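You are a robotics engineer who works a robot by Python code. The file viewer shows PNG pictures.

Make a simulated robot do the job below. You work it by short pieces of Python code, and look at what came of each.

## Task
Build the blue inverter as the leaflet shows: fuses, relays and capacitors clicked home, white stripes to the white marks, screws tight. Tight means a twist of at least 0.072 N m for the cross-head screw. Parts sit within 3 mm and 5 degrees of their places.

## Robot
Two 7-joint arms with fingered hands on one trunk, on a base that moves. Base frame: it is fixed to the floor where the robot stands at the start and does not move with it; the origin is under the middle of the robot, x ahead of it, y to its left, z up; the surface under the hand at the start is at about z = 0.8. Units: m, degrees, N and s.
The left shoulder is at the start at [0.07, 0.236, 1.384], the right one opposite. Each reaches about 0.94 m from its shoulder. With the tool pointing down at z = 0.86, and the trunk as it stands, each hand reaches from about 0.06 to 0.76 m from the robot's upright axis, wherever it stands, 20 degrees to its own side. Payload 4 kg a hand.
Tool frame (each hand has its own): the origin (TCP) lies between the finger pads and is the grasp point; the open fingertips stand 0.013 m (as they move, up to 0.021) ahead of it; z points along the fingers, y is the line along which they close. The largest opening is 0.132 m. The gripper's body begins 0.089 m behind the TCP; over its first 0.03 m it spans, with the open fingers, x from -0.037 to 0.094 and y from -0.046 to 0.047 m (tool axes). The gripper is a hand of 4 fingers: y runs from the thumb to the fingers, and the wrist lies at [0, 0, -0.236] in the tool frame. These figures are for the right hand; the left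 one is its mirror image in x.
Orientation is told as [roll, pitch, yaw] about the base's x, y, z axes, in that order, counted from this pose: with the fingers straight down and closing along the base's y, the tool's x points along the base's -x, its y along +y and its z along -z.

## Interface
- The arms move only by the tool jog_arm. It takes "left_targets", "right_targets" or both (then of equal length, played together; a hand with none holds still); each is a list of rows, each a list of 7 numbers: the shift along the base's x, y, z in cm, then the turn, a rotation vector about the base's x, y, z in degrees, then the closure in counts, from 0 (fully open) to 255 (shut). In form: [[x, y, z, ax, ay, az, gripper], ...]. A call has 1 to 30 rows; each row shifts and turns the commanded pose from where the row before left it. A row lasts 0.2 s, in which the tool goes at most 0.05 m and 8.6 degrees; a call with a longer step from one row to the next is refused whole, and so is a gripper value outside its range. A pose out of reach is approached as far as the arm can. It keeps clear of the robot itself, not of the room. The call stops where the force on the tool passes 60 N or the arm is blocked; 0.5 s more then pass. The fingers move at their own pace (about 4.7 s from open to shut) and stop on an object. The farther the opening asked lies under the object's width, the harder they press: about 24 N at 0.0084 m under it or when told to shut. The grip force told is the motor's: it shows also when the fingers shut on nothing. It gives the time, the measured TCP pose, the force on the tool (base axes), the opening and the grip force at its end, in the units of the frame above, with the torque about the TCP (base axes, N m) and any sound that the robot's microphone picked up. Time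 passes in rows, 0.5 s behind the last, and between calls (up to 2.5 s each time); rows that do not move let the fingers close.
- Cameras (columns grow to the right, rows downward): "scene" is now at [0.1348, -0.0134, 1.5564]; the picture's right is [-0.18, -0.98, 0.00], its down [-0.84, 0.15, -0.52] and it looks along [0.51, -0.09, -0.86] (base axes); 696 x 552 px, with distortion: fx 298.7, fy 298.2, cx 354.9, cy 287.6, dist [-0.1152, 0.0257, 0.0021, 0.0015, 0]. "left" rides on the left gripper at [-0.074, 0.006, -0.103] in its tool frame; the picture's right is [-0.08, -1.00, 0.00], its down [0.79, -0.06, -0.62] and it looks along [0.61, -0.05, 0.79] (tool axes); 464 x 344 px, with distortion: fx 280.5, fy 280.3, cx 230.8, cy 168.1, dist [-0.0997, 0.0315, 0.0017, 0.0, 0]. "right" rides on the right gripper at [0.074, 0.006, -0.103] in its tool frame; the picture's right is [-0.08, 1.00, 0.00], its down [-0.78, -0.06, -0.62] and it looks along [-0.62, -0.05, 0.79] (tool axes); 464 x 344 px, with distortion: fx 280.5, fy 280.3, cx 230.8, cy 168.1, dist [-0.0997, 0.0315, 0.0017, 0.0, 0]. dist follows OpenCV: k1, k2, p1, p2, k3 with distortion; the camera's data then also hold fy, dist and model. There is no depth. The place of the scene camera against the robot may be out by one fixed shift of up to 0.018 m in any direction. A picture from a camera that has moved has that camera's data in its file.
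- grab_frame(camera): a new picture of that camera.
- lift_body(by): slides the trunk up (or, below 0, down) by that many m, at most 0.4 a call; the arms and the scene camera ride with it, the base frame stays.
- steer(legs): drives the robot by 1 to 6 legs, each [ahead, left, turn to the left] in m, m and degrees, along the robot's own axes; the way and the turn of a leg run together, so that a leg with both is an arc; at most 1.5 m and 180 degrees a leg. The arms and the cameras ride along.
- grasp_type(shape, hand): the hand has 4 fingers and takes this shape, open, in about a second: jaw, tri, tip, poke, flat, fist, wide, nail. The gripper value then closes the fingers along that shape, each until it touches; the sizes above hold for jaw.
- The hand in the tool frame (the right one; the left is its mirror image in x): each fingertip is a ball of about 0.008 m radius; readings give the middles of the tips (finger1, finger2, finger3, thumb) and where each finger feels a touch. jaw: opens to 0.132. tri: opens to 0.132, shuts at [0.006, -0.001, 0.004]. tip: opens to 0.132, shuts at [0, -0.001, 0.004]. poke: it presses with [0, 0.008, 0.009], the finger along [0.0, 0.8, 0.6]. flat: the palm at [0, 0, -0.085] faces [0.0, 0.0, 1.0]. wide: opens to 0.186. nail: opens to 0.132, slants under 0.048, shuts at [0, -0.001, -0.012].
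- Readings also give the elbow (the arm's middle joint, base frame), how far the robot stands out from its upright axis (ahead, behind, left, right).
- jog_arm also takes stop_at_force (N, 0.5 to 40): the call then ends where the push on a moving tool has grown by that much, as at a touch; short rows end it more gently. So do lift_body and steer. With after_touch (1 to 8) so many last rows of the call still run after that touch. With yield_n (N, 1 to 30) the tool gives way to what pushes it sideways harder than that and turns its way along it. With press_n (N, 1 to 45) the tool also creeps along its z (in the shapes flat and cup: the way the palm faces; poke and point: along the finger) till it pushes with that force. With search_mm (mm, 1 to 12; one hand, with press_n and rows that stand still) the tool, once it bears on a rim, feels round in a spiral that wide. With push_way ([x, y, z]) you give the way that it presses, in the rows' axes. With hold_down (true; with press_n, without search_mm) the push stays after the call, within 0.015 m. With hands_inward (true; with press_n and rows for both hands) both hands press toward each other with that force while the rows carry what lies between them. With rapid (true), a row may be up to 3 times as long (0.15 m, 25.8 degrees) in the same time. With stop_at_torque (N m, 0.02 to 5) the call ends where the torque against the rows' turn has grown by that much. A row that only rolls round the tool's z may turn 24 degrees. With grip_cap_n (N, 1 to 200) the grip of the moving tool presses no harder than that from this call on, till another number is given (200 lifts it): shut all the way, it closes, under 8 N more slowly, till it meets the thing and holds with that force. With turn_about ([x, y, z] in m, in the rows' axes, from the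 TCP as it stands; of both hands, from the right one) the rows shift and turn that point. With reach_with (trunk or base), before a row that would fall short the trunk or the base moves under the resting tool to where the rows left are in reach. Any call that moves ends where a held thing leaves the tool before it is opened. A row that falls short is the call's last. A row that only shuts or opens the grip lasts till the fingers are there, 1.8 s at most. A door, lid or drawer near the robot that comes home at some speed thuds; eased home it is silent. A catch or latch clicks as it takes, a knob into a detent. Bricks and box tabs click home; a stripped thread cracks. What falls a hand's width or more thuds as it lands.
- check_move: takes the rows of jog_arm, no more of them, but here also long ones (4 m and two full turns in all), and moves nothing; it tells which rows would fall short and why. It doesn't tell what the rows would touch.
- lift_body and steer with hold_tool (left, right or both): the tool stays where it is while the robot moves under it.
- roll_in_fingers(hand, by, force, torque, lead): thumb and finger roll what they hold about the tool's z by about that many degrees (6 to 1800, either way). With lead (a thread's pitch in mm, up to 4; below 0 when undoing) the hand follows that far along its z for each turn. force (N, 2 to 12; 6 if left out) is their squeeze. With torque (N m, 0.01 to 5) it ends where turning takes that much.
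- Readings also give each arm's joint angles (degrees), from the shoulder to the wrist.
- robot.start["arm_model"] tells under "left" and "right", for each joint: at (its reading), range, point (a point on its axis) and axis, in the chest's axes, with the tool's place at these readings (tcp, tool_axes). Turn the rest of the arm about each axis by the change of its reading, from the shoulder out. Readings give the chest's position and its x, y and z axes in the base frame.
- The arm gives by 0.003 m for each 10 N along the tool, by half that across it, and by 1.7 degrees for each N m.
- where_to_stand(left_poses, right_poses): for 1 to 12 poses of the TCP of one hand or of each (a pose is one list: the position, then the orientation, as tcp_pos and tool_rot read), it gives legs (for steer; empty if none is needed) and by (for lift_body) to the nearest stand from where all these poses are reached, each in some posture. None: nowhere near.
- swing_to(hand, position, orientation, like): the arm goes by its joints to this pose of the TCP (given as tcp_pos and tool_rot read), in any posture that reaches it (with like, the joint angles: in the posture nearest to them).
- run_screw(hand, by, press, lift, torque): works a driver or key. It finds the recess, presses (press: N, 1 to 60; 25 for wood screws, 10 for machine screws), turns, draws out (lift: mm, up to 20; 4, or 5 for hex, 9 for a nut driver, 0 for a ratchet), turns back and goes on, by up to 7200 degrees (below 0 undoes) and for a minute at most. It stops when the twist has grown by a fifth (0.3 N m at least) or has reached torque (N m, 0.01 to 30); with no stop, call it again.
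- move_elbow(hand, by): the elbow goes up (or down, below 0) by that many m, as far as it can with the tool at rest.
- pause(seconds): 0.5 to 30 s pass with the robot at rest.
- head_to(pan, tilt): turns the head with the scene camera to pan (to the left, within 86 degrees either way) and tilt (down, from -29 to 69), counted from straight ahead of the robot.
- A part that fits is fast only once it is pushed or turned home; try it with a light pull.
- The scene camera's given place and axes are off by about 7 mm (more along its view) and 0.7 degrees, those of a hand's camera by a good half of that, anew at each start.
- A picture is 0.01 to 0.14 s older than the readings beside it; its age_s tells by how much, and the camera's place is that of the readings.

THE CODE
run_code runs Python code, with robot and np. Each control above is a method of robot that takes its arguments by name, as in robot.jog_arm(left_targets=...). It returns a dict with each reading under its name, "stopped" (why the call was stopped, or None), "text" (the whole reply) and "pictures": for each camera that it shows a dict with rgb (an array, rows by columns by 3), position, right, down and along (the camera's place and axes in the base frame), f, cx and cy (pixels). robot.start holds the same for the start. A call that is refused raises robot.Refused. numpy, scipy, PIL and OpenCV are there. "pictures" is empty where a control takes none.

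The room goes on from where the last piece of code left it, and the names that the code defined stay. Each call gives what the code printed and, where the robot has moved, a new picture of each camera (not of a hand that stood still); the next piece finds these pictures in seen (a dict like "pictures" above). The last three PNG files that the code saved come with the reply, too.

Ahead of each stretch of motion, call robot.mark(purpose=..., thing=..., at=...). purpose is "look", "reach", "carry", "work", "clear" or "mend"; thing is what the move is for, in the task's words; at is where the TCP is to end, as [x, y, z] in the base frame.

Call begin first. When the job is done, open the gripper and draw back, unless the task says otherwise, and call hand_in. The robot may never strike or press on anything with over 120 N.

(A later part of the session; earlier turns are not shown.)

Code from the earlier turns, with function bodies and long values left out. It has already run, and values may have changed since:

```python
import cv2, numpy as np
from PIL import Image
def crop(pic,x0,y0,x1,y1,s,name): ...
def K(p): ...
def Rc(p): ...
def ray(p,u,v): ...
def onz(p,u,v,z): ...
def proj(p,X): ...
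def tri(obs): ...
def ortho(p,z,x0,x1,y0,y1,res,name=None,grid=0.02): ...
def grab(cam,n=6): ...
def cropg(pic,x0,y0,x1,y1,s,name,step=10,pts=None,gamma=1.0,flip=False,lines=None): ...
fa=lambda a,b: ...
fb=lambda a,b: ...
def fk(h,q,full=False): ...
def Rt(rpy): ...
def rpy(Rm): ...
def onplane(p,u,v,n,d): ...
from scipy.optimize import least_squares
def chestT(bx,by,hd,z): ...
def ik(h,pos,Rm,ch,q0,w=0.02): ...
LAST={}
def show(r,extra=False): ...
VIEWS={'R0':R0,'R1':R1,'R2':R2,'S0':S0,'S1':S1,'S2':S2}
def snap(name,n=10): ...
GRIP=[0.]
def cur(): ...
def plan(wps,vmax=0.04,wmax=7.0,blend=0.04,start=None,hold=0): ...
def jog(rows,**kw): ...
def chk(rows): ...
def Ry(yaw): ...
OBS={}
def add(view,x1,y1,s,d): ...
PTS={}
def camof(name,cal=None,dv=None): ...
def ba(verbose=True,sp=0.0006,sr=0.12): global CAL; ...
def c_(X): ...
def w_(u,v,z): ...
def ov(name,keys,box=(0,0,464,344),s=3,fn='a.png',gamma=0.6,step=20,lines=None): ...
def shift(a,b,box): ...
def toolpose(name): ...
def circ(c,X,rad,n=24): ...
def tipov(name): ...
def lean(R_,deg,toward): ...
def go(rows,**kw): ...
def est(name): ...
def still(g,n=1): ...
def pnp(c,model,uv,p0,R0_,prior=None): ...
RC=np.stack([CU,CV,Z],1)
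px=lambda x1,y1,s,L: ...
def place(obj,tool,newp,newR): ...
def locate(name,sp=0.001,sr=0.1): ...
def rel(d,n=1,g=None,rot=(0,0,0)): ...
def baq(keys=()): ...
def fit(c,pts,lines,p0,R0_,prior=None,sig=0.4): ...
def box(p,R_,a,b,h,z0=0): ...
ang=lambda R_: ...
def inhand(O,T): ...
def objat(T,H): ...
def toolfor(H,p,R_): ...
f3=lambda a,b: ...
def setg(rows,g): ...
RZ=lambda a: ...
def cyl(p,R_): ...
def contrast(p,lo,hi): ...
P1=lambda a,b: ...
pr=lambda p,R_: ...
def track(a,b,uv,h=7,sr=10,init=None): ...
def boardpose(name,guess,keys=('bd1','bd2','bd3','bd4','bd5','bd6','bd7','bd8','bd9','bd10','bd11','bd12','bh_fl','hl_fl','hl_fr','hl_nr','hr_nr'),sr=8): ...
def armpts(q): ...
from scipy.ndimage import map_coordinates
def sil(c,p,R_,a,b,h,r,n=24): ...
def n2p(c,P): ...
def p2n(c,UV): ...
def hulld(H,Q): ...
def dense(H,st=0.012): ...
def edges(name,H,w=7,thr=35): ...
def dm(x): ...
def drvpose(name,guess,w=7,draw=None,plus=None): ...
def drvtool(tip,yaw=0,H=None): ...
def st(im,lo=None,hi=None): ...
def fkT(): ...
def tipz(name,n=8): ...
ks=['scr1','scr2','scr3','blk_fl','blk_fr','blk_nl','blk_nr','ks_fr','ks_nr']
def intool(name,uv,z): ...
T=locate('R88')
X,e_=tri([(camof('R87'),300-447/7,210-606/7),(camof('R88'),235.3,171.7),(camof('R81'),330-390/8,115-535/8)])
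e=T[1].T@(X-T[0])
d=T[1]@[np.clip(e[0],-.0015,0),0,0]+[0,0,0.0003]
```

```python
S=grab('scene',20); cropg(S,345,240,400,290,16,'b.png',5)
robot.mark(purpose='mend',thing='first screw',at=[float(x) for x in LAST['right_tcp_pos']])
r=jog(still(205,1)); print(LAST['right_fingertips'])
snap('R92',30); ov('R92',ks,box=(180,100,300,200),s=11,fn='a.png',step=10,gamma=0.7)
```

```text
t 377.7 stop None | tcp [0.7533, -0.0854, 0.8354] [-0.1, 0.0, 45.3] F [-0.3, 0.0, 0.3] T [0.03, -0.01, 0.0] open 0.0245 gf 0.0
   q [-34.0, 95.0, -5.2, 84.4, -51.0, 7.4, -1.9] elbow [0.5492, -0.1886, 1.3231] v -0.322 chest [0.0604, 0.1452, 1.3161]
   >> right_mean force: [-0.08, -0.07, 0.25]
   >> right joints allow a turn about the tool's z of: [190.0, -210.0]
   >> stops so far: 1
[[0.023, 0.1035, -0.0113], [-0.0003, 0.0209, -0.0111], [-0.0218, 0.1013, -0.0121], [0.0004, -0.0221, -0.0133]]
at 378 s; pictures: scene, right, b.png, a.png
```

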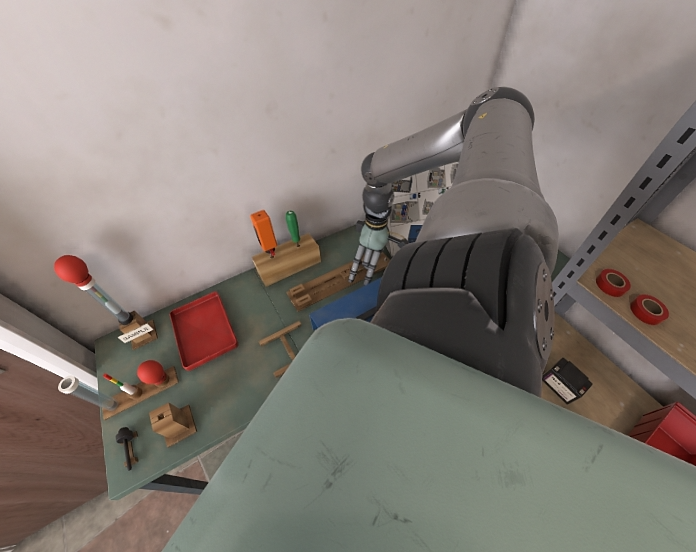

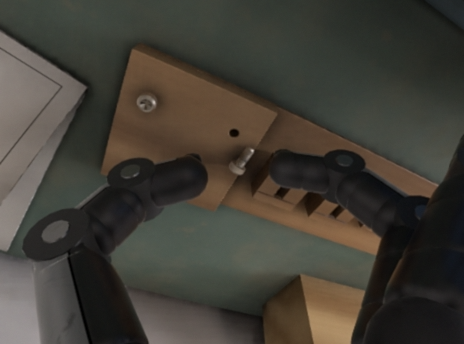

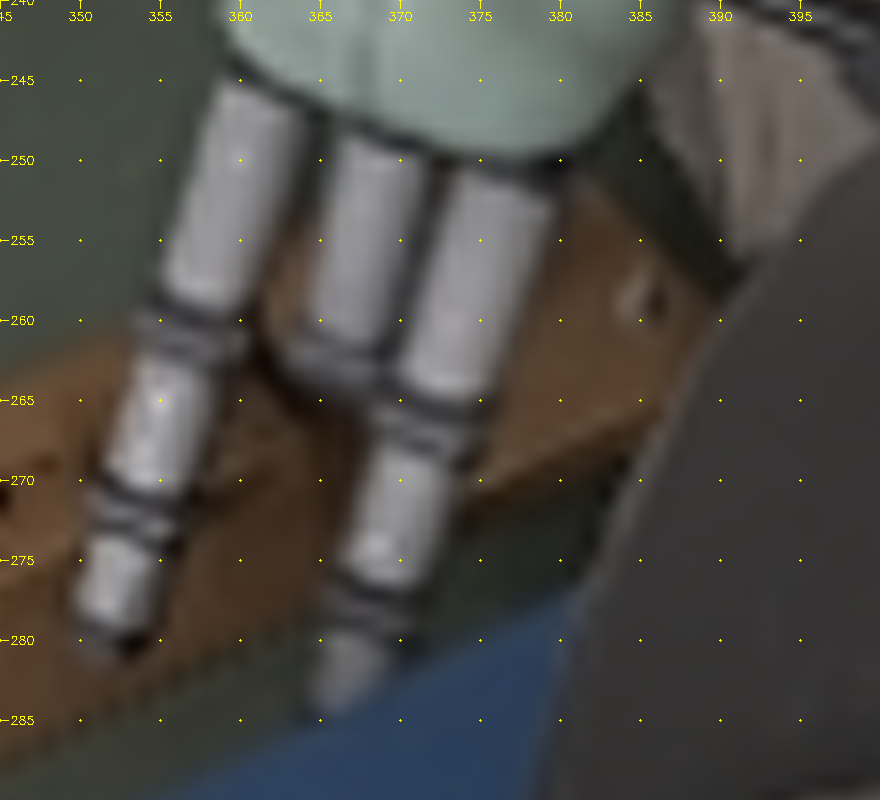

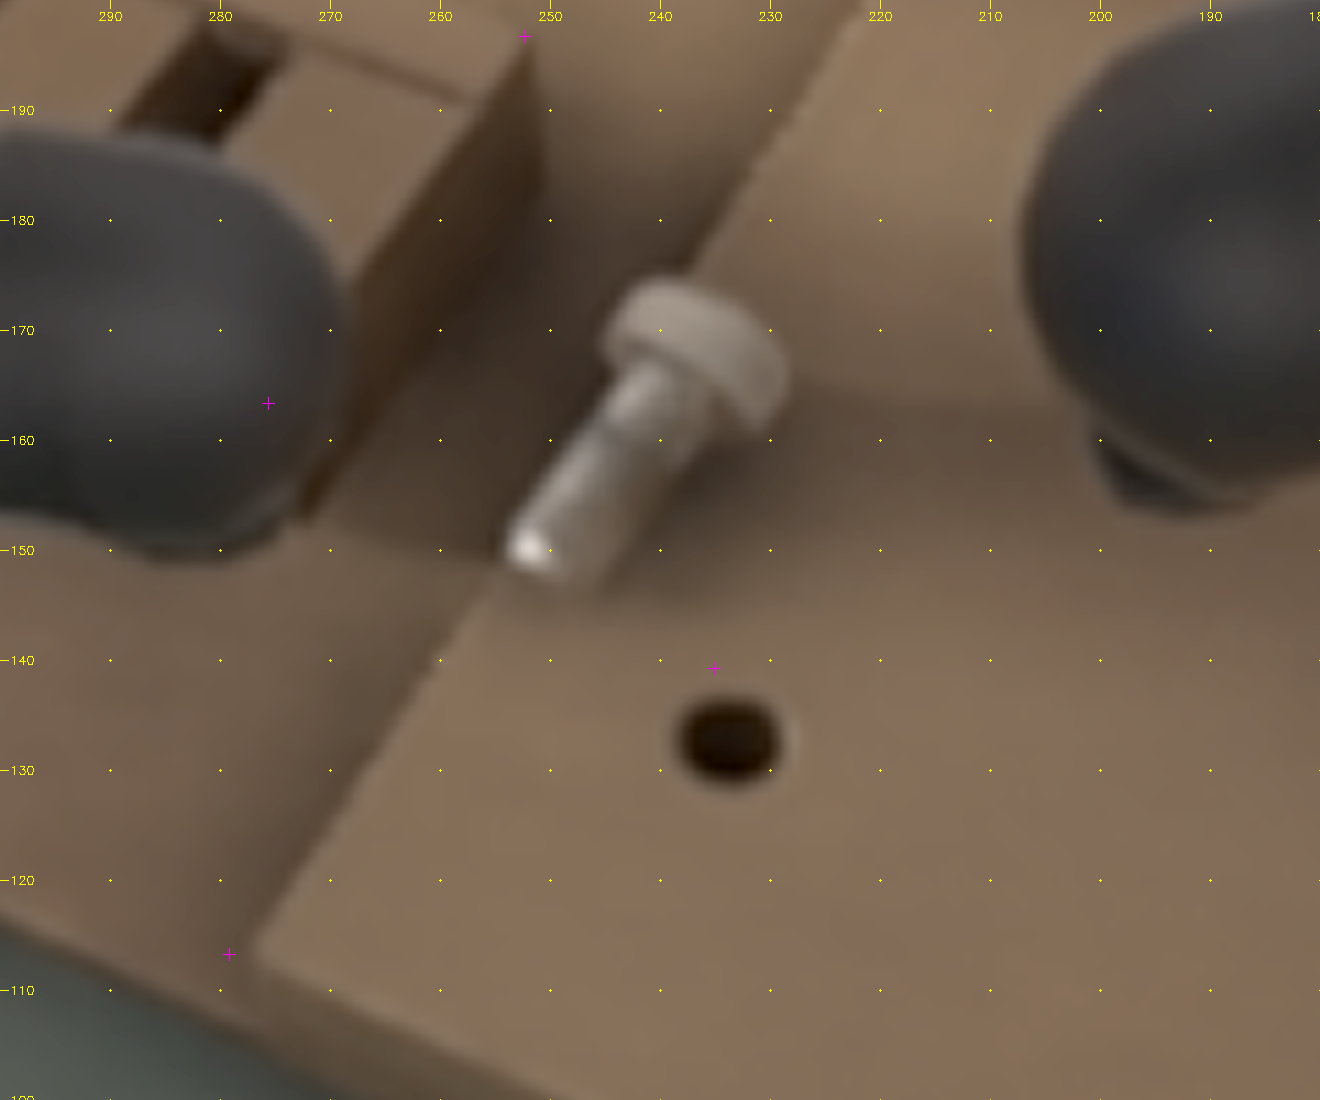

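```python
add('R92',300,200,11,{'blk_nl':(253,955),'ks_fr':(530,42)})
locate('R92'); c=camof('R92'); print('head',c_(onz(c,300-697/11,200-352/11,0.8168)),'end',c_(onz(c,300-556/11,200-558/11,0.8146)),'hole',c_(onz(c,300-729/11,200-742/11,0.8123)),c_(onz(c,300-677/11,200-742/11,0.8123)-onz(c,300-782/11,200-742/11,0.8123)))
robot.mark(purpose='reach',thing='screw',at=[float(x) for x in w_(0.7054,-0.3293,0.825)])
r=go(plan([(w_(0.7045,-0.29,0.86),Ry(36),None),(w_(0.7054,-0.3293,0.868),Ry(15.5),None)],start=toolpose('R92'),vmax=0.02))
r=robot.grasp_type(shape='tip',hand='right'); GRIP[0]=0; show(r,True)
r=go(setg(rel((0,0,-0.02),12),215)+still(215,1)); print(LAST['right_fingertips'])
snap('R93',30); ov('R93',ks,box=(190,70,380,210),s=7,fn='a.png',step=10,gamma=0.7); print({k:np.round((np.array([380,210])-proj(camof('R93'),PTS[k])[0])*7).tolist() for k in ks})
```

```text
R92 located [-0.7  0.3  0.7] [ 0.02  0.01 -0.04] rms 0.45 vs tcp reading [-0.2 -0.3  2.4]
head [ 0.7235 -0.2733  0.8168] end [ 0.7104 -0.2719  0.8146] hole [ 0.7057 -0.2837  0.8123] [-0.0022  0.0046  0.    ]
t 379.5 stop None | tcp [0.7683, -0.1288, 0.867] [-0.2, -0.1, 15.4] F [-0.9, -0.2, -0.2] T [-0.02, 0.01, -0.03] open 0.025 gf 0.1
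   q [-13.9, 100.4, -30.1, 82.1, -46.9, 15.3, 26.3] elbow [0.5451, -0.191, 1.3549] v -0.323 chest [0.0604, 0.145, 1.316]
   >> right joints allow a turn about the tool's z of: [150.0, -240.0]
   >> stops so far: 1
t 380.4 stop None | tcp [0.7683, -0.1286, 0.8669] [-0.2, -0.2, 15.5] F [0.1, 0.2, -0.1] T [-0.01, 0.01, -0.01] open 0.1299 gf 0.0
   q [-13.9, 100.4, -30.0, 82.1, -46.9, 15.2, 26.2] elbow [0.5451, -0.191, 1.3549] v -0.323 chest [0.0604, 0.145, 1.316]
   >> stops so far: 1
   tips [[0.023, 0.1035, -0.0113], [-0.0004, 0.0711, 0.0057], [-0.0218, 0.1013, -0.0121], [-0.0003, -0.072, 0.0042]] [0.0582, 0.1429, 45.1]
t 383.5 stop None | tcp [0.7682, -0.1292, 0.8466] [-0.1, 0.0, 15.5] F [-0.3, -0.7, -0.1] T [-0.03, 0.02, 0.01] open 0.0218 gf 0.1
   q [-16.7, 95.4, -24.1, 78.9, -50.3, 12.2, 22.5] elbow [0.5414, -0.1965, 1.3279] v -0.327 chest [0.0604, 0.145, 1.316]
   >> right joints allow a turn about the tool's z of: [150.0, -240.0]
   >> stops so far: 1
[[0.0232, 0.1007, -0.0105], [-0.0005, 0.0173, 0.0051], [-0.0239, 0.1019, -0.0112], [0.0001, -0.021, 0.0023]]
{'scr1': [421.0, 624.0], 'scr2': [736.0, 206.0], 'scr3': [1026.0, 589.0], 'blk_fl': [362.0, 124.0], 'blk_fr': [1130.0, 77.0], 'blk_nl': [208.0, 919.0], 'blk_nr': [1240.0, 860.0], 'ks_fr': [152.0, 311.0], 'ks_nr': [86.0, 592.0]}
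at 384 s; pictures: scene, right, a.png
```

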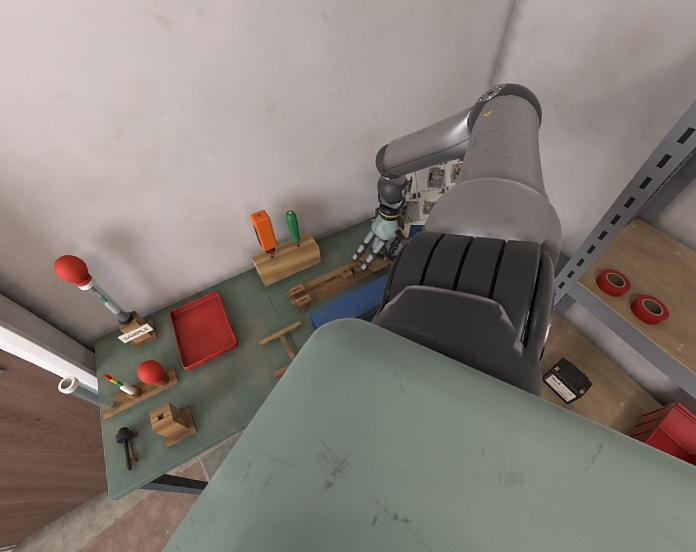

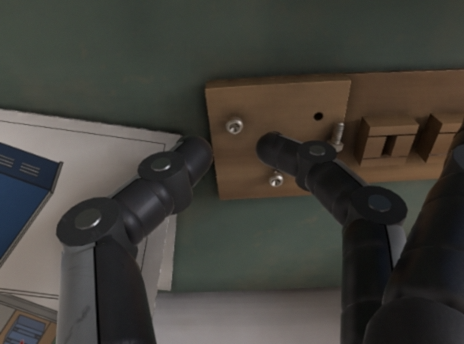

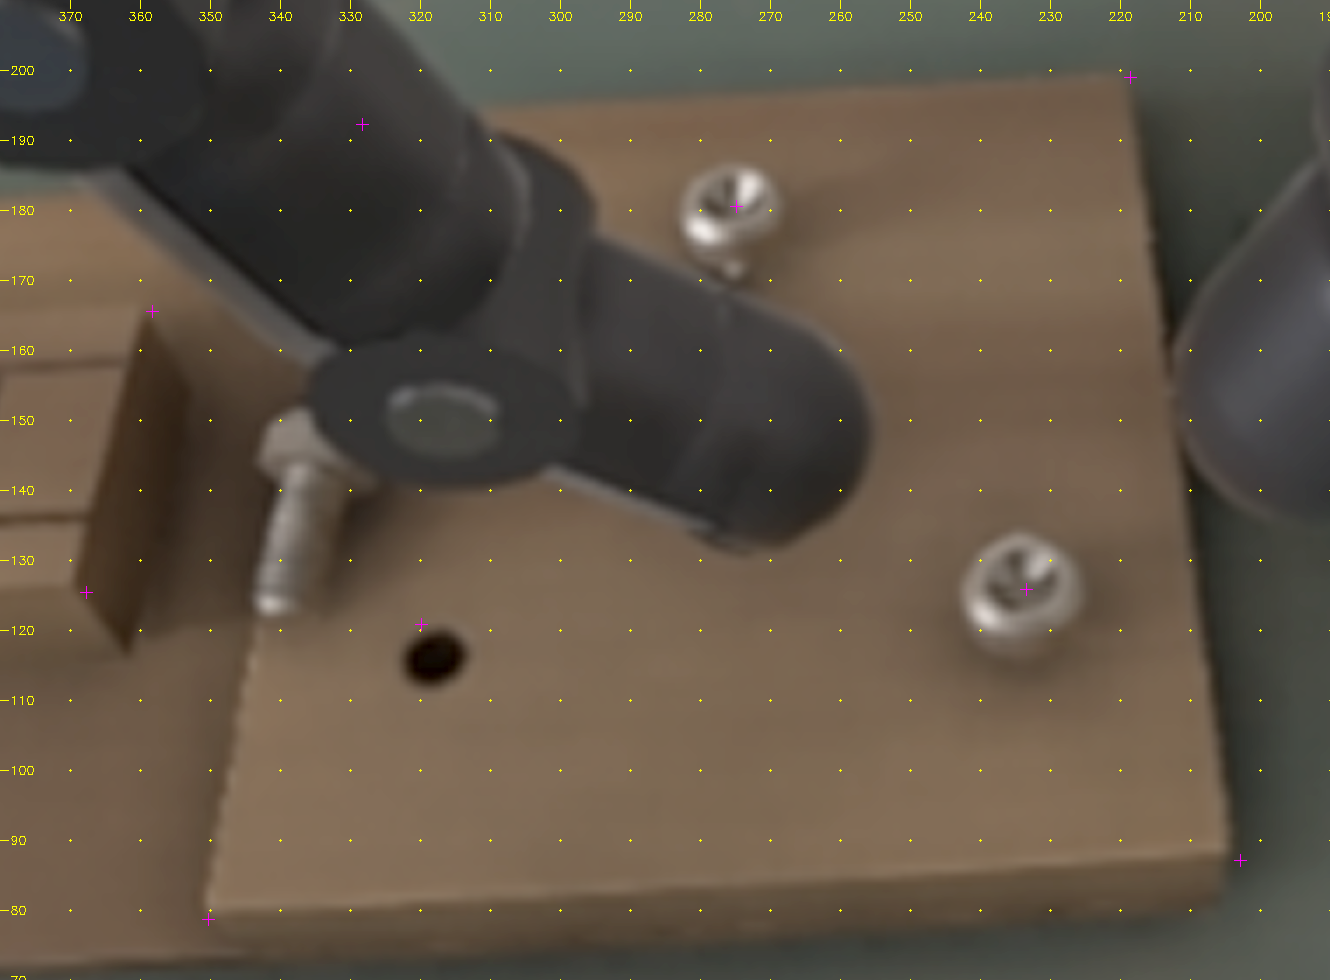

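```python
PTS['hole1']=w_(0.7056,-0.2836,0.8123)
add('R93',380,210,7,{'blk_fr':(1129,72),'blk_nl':(203,912),'blk_nr':(1229,852),'ks_fr':(145,308),'ks_nr':(76,585),'hole1':(434,658)})
T=locate('R93'); c=camof('R93'); HZ=0.8198
s3=onz(c,380-1020/7,210-578/7,HZ); s2=onz(c,380-730/7,210-197/7,HZ); print(c_(s3),c_(s2),c_(T[0]))
print(c_(tri([(c,380-1020/7,210-578/7),(camof('R87'),300-1035/7,210-830/7),(camof('R81'),330-787/8,115-491/8)])[0]))
print('finger ball',intool('R93',(271.4,148.6),0.0053)*1e3)
CV=RC[:,1]; PINT=np.array([0,-0.0015,0.0042])
R1=lean(Ry(15.5),3,-CV); print(R1.round(3))
p1=np.r_[s3[:2],0.8235]-R1@PINT
r=go(plan([(p1,R1,None)],start=T,vmax=0.012))
r=jog(rel((0,0,-0.0075),5),stop_at_force=2.5)
snap('R94',20); print(c_(est('R94')[0])); ov('R94',ks,box=(170,90,380,230),s=6.5,fn='a.png',step=10,gamma=0.6); print({k:np.round((np.array([380,230])-proj(camof('R94'),PTS[k])[0])*6.5).tolist() for k in ks+['hole1']})
```

```text
R93 located [-0.3 -0.6 -0.2] [-0.01  0.01 -0.01] rms 0.35 vs tcp reading [-0.8  0.4 -0.3]
[ 0.7052 -0.3299  0.8198] [ 0.7455 -0.3071  0.8198] [ 0.7051 -0.3291  0.8463]
[ 0.705  -0.3298  0.8199]
finger ball [-0.4798 16.4291  5.3   ]
[[-0.964 -0.267 -0.014]
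 [-0.267  0.962  0.05 ]
 [ 0.     0.052 -0.999]]
t 384.8 stop None | tcp [0.7664, -0.1277, 0.8265] [2.9, 0.2, 15.5] F [-0.4, -0.6, 0.5] T [-0.02, 0.02, -0.01] open 0.0219 gf 0.0
   q [-16.8, 89.4, -19.1, 73.5, -54.5, 11.8, 15.9] elbow [0.5353, -0.2018, 1.2938] v -0.331 chest [0.0604, 0.145, 1.316]
   >> right joints allow a turn about the tool's z of: [170.0, -180.0]
   >> stops so far: 1
t 386.1 stop stopped in row 4 (right hand): the force on the tool changed by as much as was asked; the commanded pose now lies on the row's line, as far along as the tool got | tcp [0.7686, -0.1302, 0.8253] [2.9, 0.2, 15.4] F [0.2, -0.5, 0.5] T [0.03, 0.0, 0.01] open 0.0225 gf 0.0
   q [-15.9, 88.4, -18.6, 72.6, -55.7, 11.0, 14.7] elbow [0.5364, -0.2005, 1.2883] v -0.330 chest [0.0604, 0.1449, 1.316]
   >> right_touch: [-, [-0.0019, 0.017, 0.0137], -, -]
   >> right joints allow a turn about the tool's z of: [170.0, -180.0]
   >> stops so far: 1
   >> stopped in row 4 (right hand): the force on the tool changed by as much as was asked; the commanded pose now lies on the row's line, as far along as the tool got
[ 0.7071 -0.3294  0.8259]
{'scr1': [330.0, 612.0], 'scr2': [661.0, 190.0], 'scr3': [958.0, 560.0], 'blk_fl': [294.0, 132.0], 'blk_fr': [1067.0, 57.0], 'blk_nl': [114.0, 919.0], 'blk_nr': [1189.0, 839.0], 'ks_fr': [76.0, 316.0], 'ks_nr': [-0.0, 592.0], 'hole1': [357.0, 657.0]}
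at 386 s; pictures: scene, right, a.png
```

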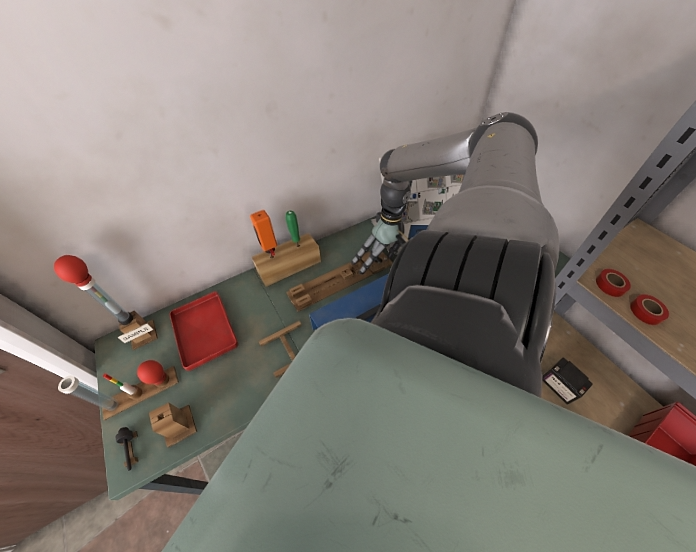

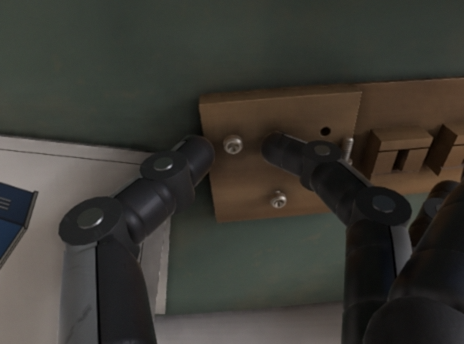

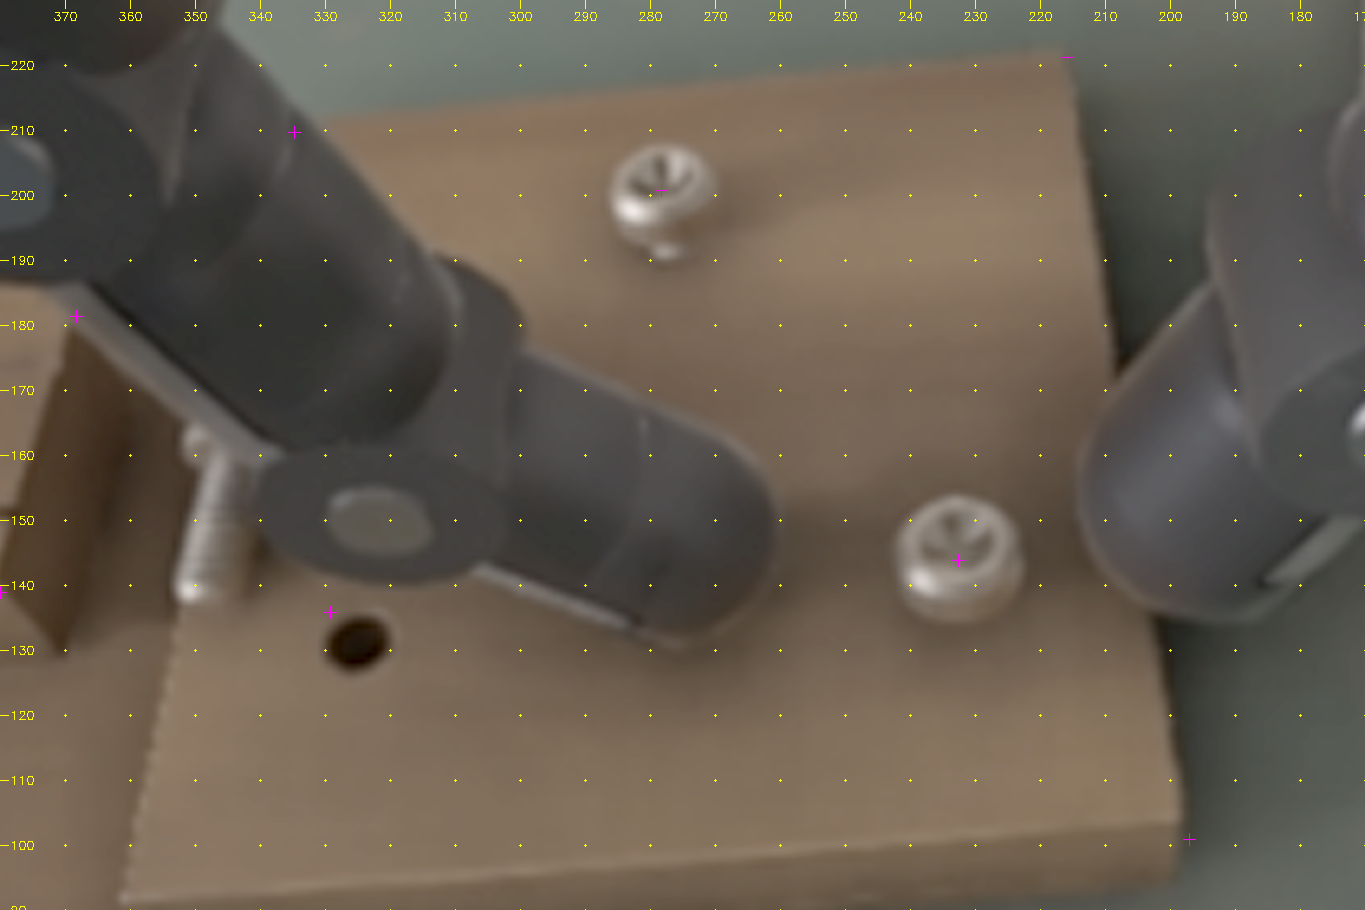

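```python
PTS['h2']=s2
add('R94',380,230,6.5,{'blk_fr':(1066,49),'blk_nl':(116,903),'blk_nr':(1184,821),'hole1':(358,644),'h2':(661,175)})
T=locate('R94'); c=camof('R94'); s3=onz(c,232.8,146.8,HZ); print(c_(s3),c_(T[0]),np.round(T[1].T@(s3-T[0])*1e3,1))
def ballfit(name,uv,r0,a0,a1):
    im=cv2.cvtColor(VIEWS[name]['rgb'],cv2.COLOR_RGB2LAB).astype(float); P=[]
    for a in np.radians(np.linspace(a0,a1,25)):
        rs=np.arange(r0-4,r0+4,.1); f=np.stack([map_coordinates(im[...,k],[uv[1]+rs*np.sin(a),uv[0]+rs*np.cos(a)],order=1) for k in range(3)],1); g=np.linalg.norm(f[16:]-f[:-16],axis=1); rr=rs[8:-8][np.argmax(g)]; P.append([uv[0]+rr*np.cos(a),uv[1]+rr*np.sin(a)])
    P=np.array(P); s=least_squares(lambda x:np.linalg.norm(P-x[:2],axis=1)-x[2],[*uv,r0],loss='soft_l1',f_scale=.3); return s.x
for n,f_,t_ in(('R94',(276.5,148.5),(194.5,153.3)),('R93',(271.4,148.6),(193,153.3))):
    bf=ballfit(n,f_,16.3,110,255); bt=ballfit(n,t_,19.6,-100,35); print(n,bf,bt,np.round(intool(n,bf[:2],0.0056)*1e3,1),np.round(intool(n,bt[:2],0.003)*1e3,1))
tp=np.array([VIEWS[n]['tips'] for n in VIEWS if n[0]=='R' and 'tips' in VIEWS[n] and 0.005<VIEWS[n]['tips'][1,1]<0.026 and VIEWS[n]['tips'][1,2]>0]); print(len(tp),tp.mean(0)[[1,3]]*1e3)
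```

```text
R94 located [-1.1 -0.4  0. ] [0.   0.02 0.01] rms 0.12 vs tcp reading [0.1 2.3 0.7]
[ 0.7052 -0.3299  0.8198] [ 0.7066 -0.3287  0.826 ] [ 1.4 -1.6  6.1]
R94 [276.3105 148.2696  15.3952] [195.4734 153.4409  18.7629] [-0.7 18.8  5.6] [  1.2 -19.    3. ]
R93 [271.6566 148.2081  15.8755] [195.2467 154.4804  18.7584] [-0.5 16.6  5.6] [  0.6 -19.2   3. ]
44 [[  0.0205  16.5795   5.3318]
 [ -0.1864 -18.4841   3.0795]]
at 386 s; pictures: none, as the robot has not moved
```

```python
d=T[1]@[0.0012,0,0]; d[2]=0.0005
r=jog(rel(d,2,g=215))
r=jog(still(255,5),grip_cap_n=4,press_n=2.5); print(LAST['right_fingertips'])
snap('R95',12); ov('R95',[],box=(190,110,290,190),s=12,fn='a.png',step=10,gamma=0.6)
```

```text
t 386.8 stop None | tcp [0.766, -0.1289, 0.8251] [2.9, 0.2, 15.5] F [0.3, 0.0, 2.7] T [0.05, 0.03, -0.01] open 0.0204 gf 0.0
   q [-16.8, 89.3, -19.0, 73.3, -54.4, 11.8, 15.7] elbow [0.5352, -0.2025, 1.2957] v -0.332 chest [0.0601, 0.1452, 1.3161]
   >> right_touch: [-, [-0.0012, 0.017, 0.0147], -, -]
   >> right joints allow a turn about the tool's z of: [170.0, -180.0]
   >> stops so far: 1
t 388.8 stop None | tcp [0.7658, -0.1293, 0.8246] [2.8, 0.2, 15.4] F [-0.5, -2.8, 4.4] T [-0.09, -0.03, -0.01] open 0.0074 gf 3.3
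   q [-16.8, 89.2, -19.0, 73.4, -54.5, 11.4, 15.8] elbow [0.5342, -0.2026, 1.2955] v -0.332 chest [0.0603, 0.1448, 1.3164]
   >> right_mean force: [0.02, -1.27, 1.62]
   >> right_touch: [-, [-0.0015, 0.0044, 0.0073], -, [-0.0019, -0.0117, 0.0106]]
   >> right joints allow a turn about the tool's z of: [170.0, -180.0]
   >> stops so far: 1
[[0.0236, 0.0893, -0.0017], [0.0001, 0.0078, 0.0041], [-0.0233, 0.087, -0.0021], [0.0, -0.0133, 0.0035]]
at 389 s; pictures: scene, right, a.png
```

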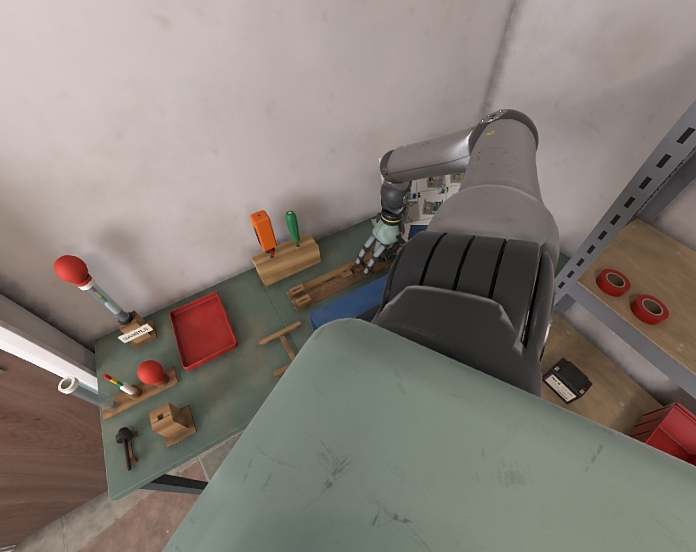

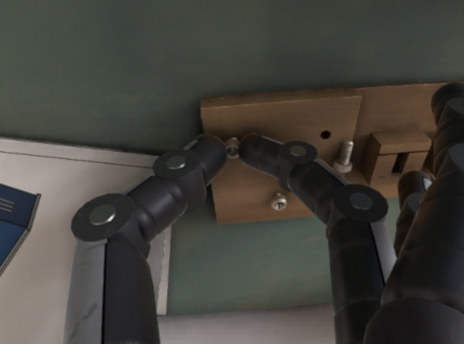

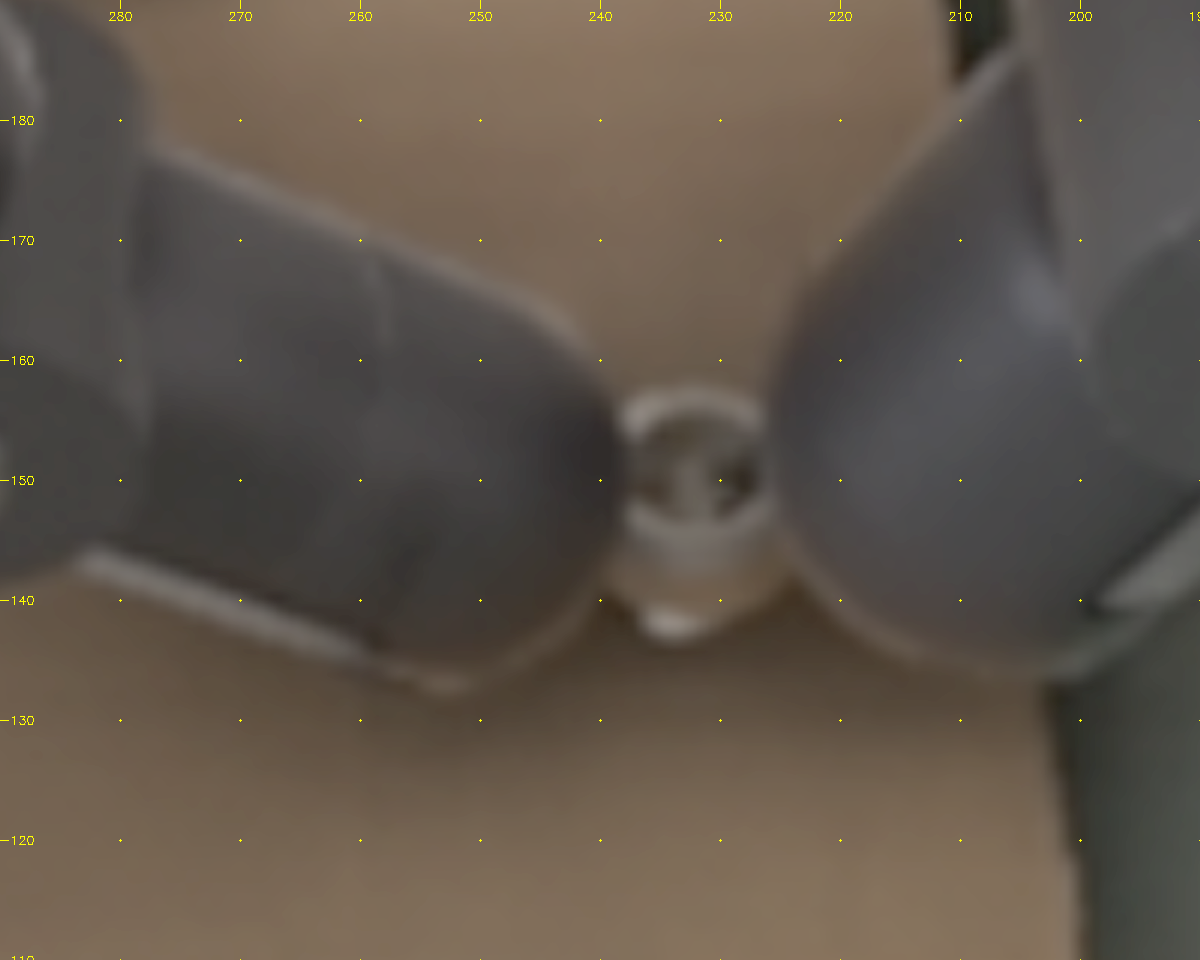

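```python
robot.mark(purpose='carry',thing='screw',at=[float(x) for x in w_(0.4235,-0.486,0.842)])
r=jog(rel((0,0,.0055),3)+still(255,4)); print(LAST['right_fingertips'])
snap('R96',12); ov('R96',[],box=(190,110,290,190),s=12,fn='a.png',step=10,gamma=0.6)
```

```text
t 390.5 stop None | tcp [0.7658, -0.1286, 0.8289] [2.9, 0.2, 15.5] F [0.4, 0.8, 1.5] T [0.01, -0.03, 0.01] open 0.0041 gf 4.3
   q [-17.6, 90.7, -19.8, 74.4, -53.0, 12.8, 17.2] elbow [0.5382, -0.2018, 1.2971] v -0.332 chest [0.0603, 0.1452, 1.3163]
   >> right_mean force: [-0.26, -0.38, 1.19]
   >> right_touch: [-, -, -, [0.0005, -0.0036, 0.0069]]
   >> right joints allow a turn about the tool's z of: [150.0, -240.0]
   >> stops so far: 1
[[0.0222, 0.0862, -0.0014], [-0.0008, 0.0043, 0.0044], [-0.0227, 0.0862, -0.0005], [-0.0001, -0.0106, 0.0017]]
at 390 s; pictures: scene, right, a.png
```

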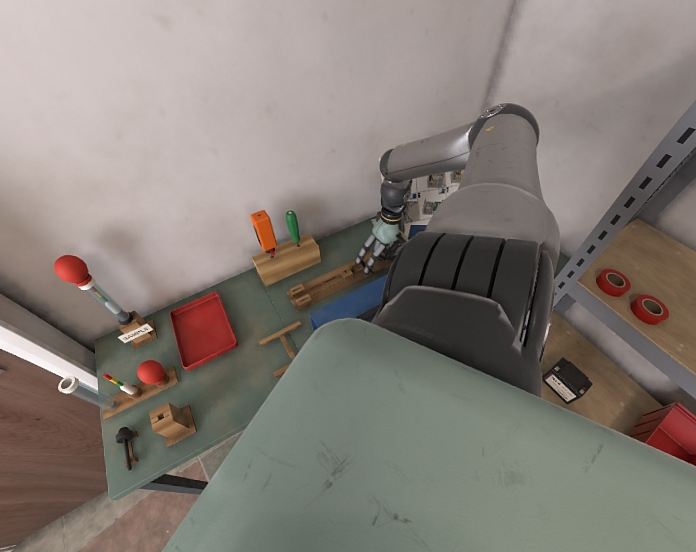

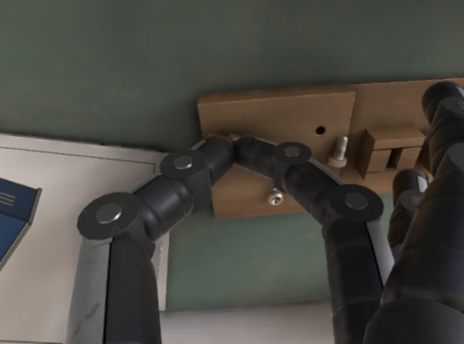

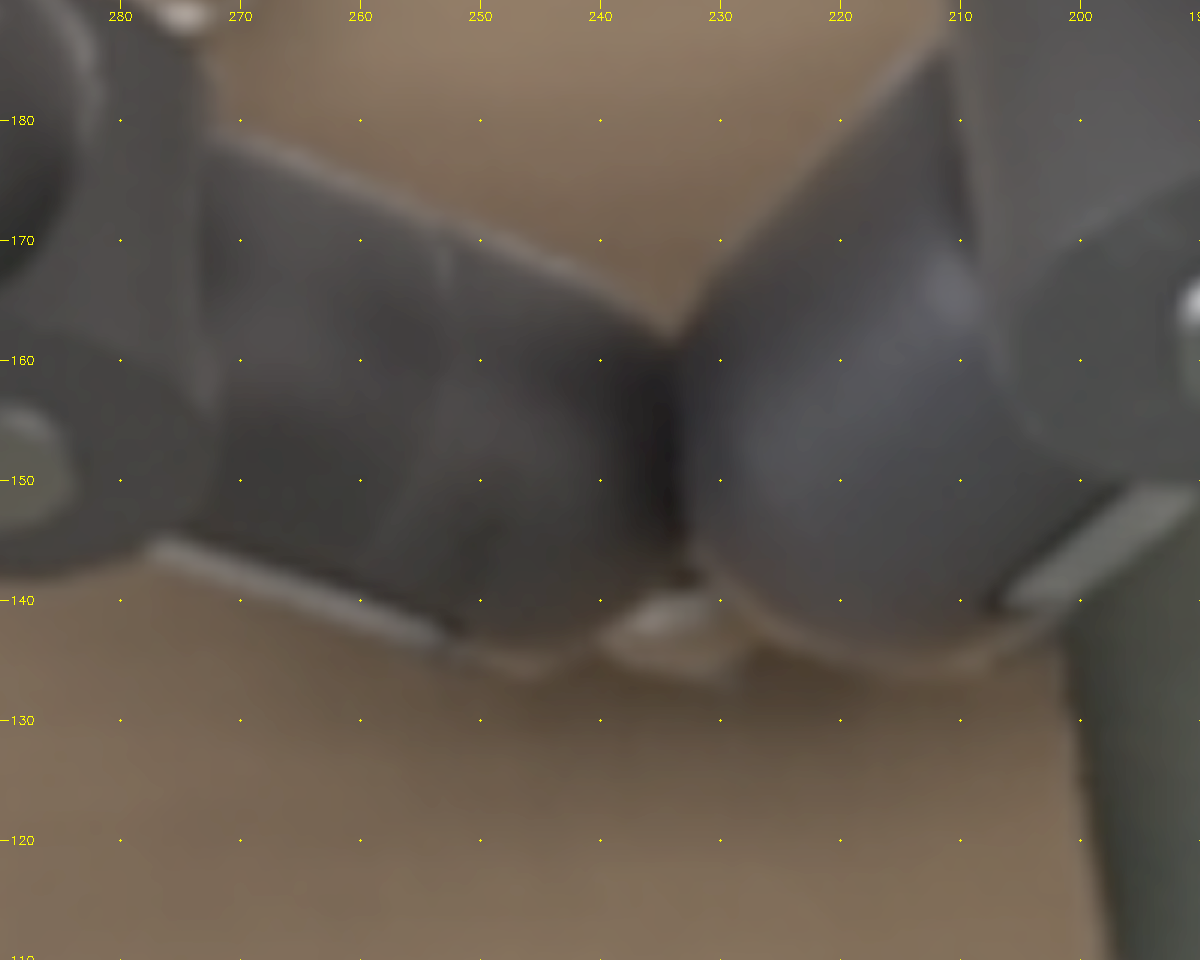

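```python
robot.mark(purpose='mend',thing='screw',at=[float(x) for x in w_(0.7054,-0.3285,0.824)])
r=jog(still(226,1)); r=jog(rel((0,0,-0.0028),2)); print(LAST['right_fingertips'])
snap('R97',20); ov('R97',['hole1','h2','blk_fr','blk_nl','blk_nr'],box=(170,90,380,230),s=6.5,fn='a.png',step=10,gamma=0.6)
def autoloc(name,ref,keys,h=8,sr=5,sp=0.001):
    c=camof(name)
    for k in keys:
        uv,q=track(ref,name,OBS[(ref,k)],h=h,sr=sr,init=proj(c,PTS[k])[0])
        if q>0.88: OBS[(name,k)]=tuple(uv)
        else: print('skip',k,round(q,2))
    return locate(name,sp=sp)
T=autoloc('R97','R94',['hole1','h2','blk_fr','blk_nl','blk_nr']); print(c_(T[0]))
```

```text
t 392.0 stop None | tcp [0.7658, -0.1283, 0.8289] [2.9, 0.2, 15.4] F [0.0, 0.8, 0.7] T [0.03, -0.01, -0.01] open 0.0158 gf 0.1
   q [-17.6, 90.6, -19.8, 74.4, -53.0, 12.7, 17.2] elbow [0.5382, -0.2018, 1.2971] v -0.332 chest [0.0605, 0.1451, 1.3163]
   >> right_mean force: [-0.11, 0.0, 0.57]
   >> right joints allow a turn about the tool's z of: [150.0, -240.0]
   >> stops so far: 1
t 392.8 stop None | tcp [0.7647, -0.1281, 0.8259] [2.9, 0.2, 15.4] F [-0.2, -0.2, -0.1] T [0.01, 0.06, 0.0] open 0.0151 gf 0.0
   q [-17.4, 90.0, -19.5, 74.0, -53.5, 12.2, 16.7] elbow [0.5341, -0.1996, 1.2964] v -0.329 chest [0.0605, 0.145, 1.3163]
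   >> right joints allow a turn about the tool's z of: [170.0, -240.0]
   >> stops so far: 1
[[0.0229, 0.1018, -0.0118], [0.0002, 0.0148, 0.0057], [-0.022, 0.0979, -0.0081], [-0.0007, -0.0162, 0.004]]
R97 located [-1.  -0.   0.2] [-0.02 -0.01  0.06] rms 0.19 vs tcp reading [ 1.7 -0.1  1.2]
[ 0.7043 -0.3283  0.8271]
at 393 s; pictures: scene, right, a.png
```

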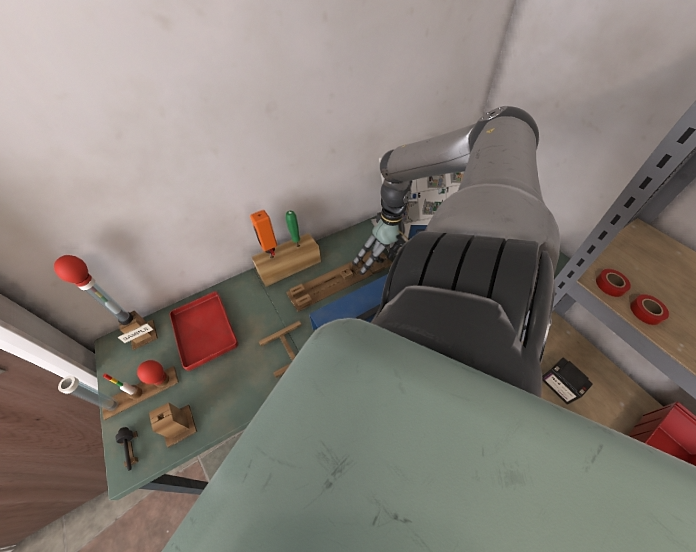

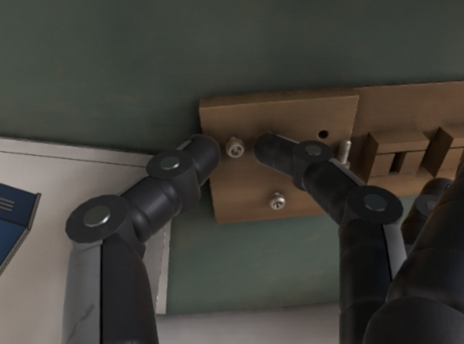

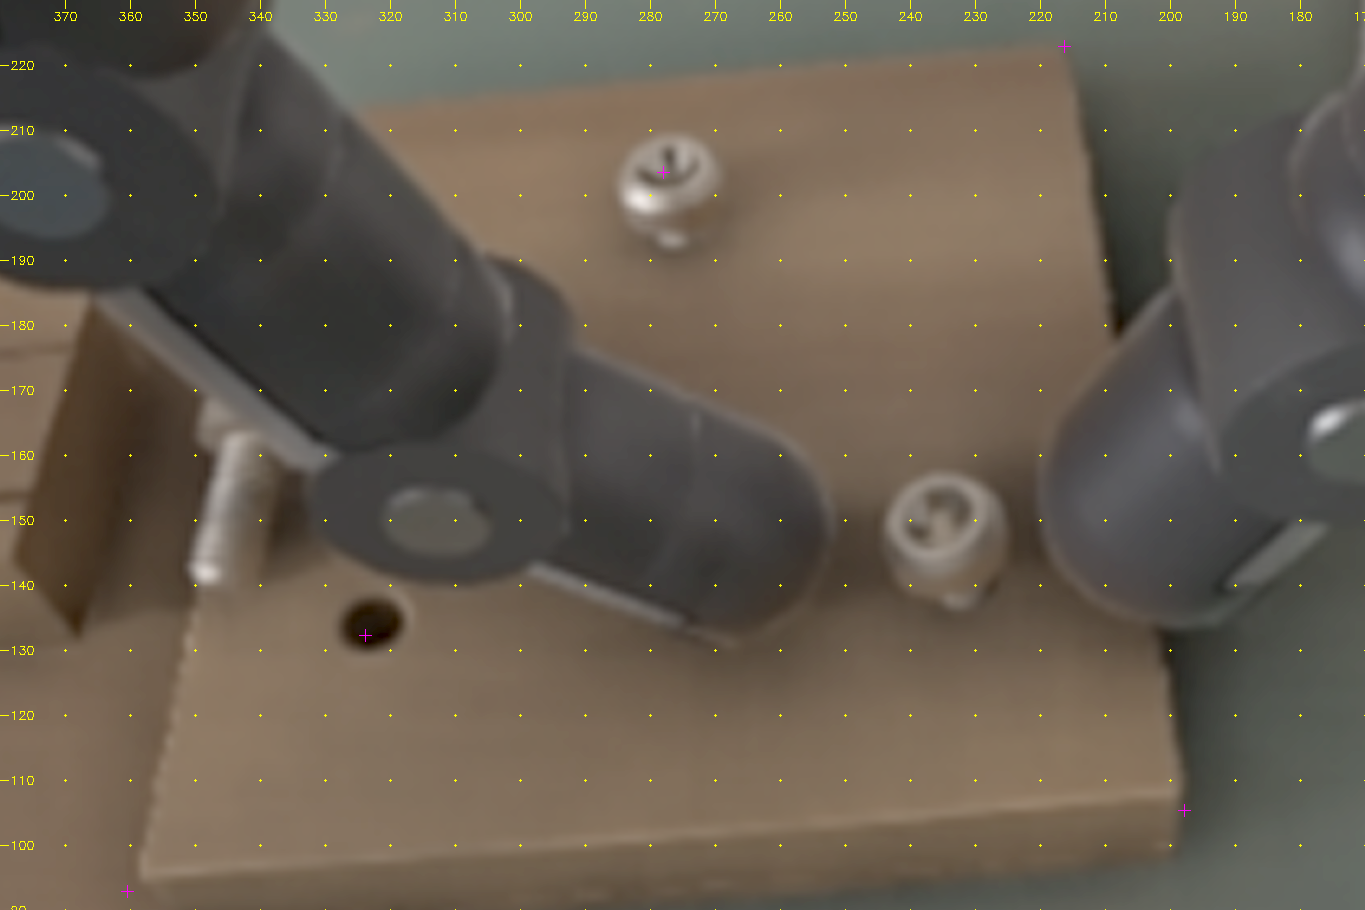

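```python
s3=onz(camof('R97'),235.2,150.5,HZ); e=T[1].T@(s3-T[0]); print(c_(s3),np.round(e*1e3,1))
d=T[1]@[e[0]*0.9,0.0004,0]; d[2]=-0.0011
r=jog(rel(d,2))
r=jog(still(255,1)+still(255,2),grip_cap_n=2); print(LAST['right_fingertips']); snap('R98',4)
r=jog(still(255,7),grip_cap_n=2,press_n=16); print(LAST['right_fingertips']); snap('R99',4)
Image.fromarray(np.vstack([cropg(VIEWS[n],190,125,290,175,12,None,10,gamma=0.6,flip=True) for n in('R98','R99')])).save('a.png')
```

```text
[ 0.7059 -0.3286  0.8198] [-1.6 -0.6  7.3]
t 393.5 stop None | tcp [0.7694, -0.1291, 0.8264] [2.9, 0.2, 15.5] F [-0.9, -0.3, -0.8] T [0.02, -0.01, -0.02] open 0.0151 gf 0.0
   q [-16.2, 88.6, -18.4, 72.9, -55.5, 11.1, 15.0] elbow [0.5346, -0.2047, 1.2902] v -0.334 chest [0.0606, 0.145, 1.3163]
   >> right joints allow a turn about the tool's z of: [170.0, -180.0]
   >> stops so far: 1
t 394.9 stop None | tcp [0.7679, -0.128, 0.8272] [2.8, 0.2, 15.4] F [0.6, -0.6, 1.7] T [-0.1, -0.03, 0.02] open 0.0038 gf 2.2
   q [-16.2, 88.7, -18.5, 72.9, -55.6, 11.0, 15.1] elbow [0.5346, -0.2047, 1.2902] v -0.334 chest [0.0604, 0.1448, 1.3163]
   >> right_mean force: [0.17, -0.88, 1.09]
   >> right_touch: [-, [0.0001, 0.0035, 0.0093], -, [-0.0001, -0.0133, 0.0121]]
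   >> right joints allow a turn about the tool's z of: [170.0, -180.0]
   >> stops so far: 1
[[0.0222, 0.0969, -0.0075], [0.0007, 0.0089, 0.005], [-0.0223, 0.0977, -0.0083], [0.0004, -0.0138, 0.004]]
t 396.5 stop None | tcp [0.768, -0.1299, 0.8256] [2.2, 0.1, 15.5] F [-1.5, -4.2, 16.1] T [-0.19, -0.01, -0.03] open 0.0054 gf 2.0
   q [-14.0, 86.8, -18.0, 71.6, -58.1, 8.9, 13.1] elbow [0.5329, -0.2008, 1.2808] v -0.329 chest [0.0565, 0.1449, 1.316]
   >> right_mean force: [-1.01, -4.47, 13.65]
   >> right_touch: [-, [-0.0005, 0.0058, 0.0109], -, [-0.0001, -0.0137, 0.0128]]
   >> right joints allow a turn about the tool's z of: [180.0, -180.0]
   >> stops so far: 1
[[0.0231, 0.0944, -0.0068], [0.0007, 0.0089, 0.005], [-0.0223, 0.0977, -0.0083], [0.0004, -0.0138, 0.004]]
at 397 s; pictures: scene, right, a.png
```

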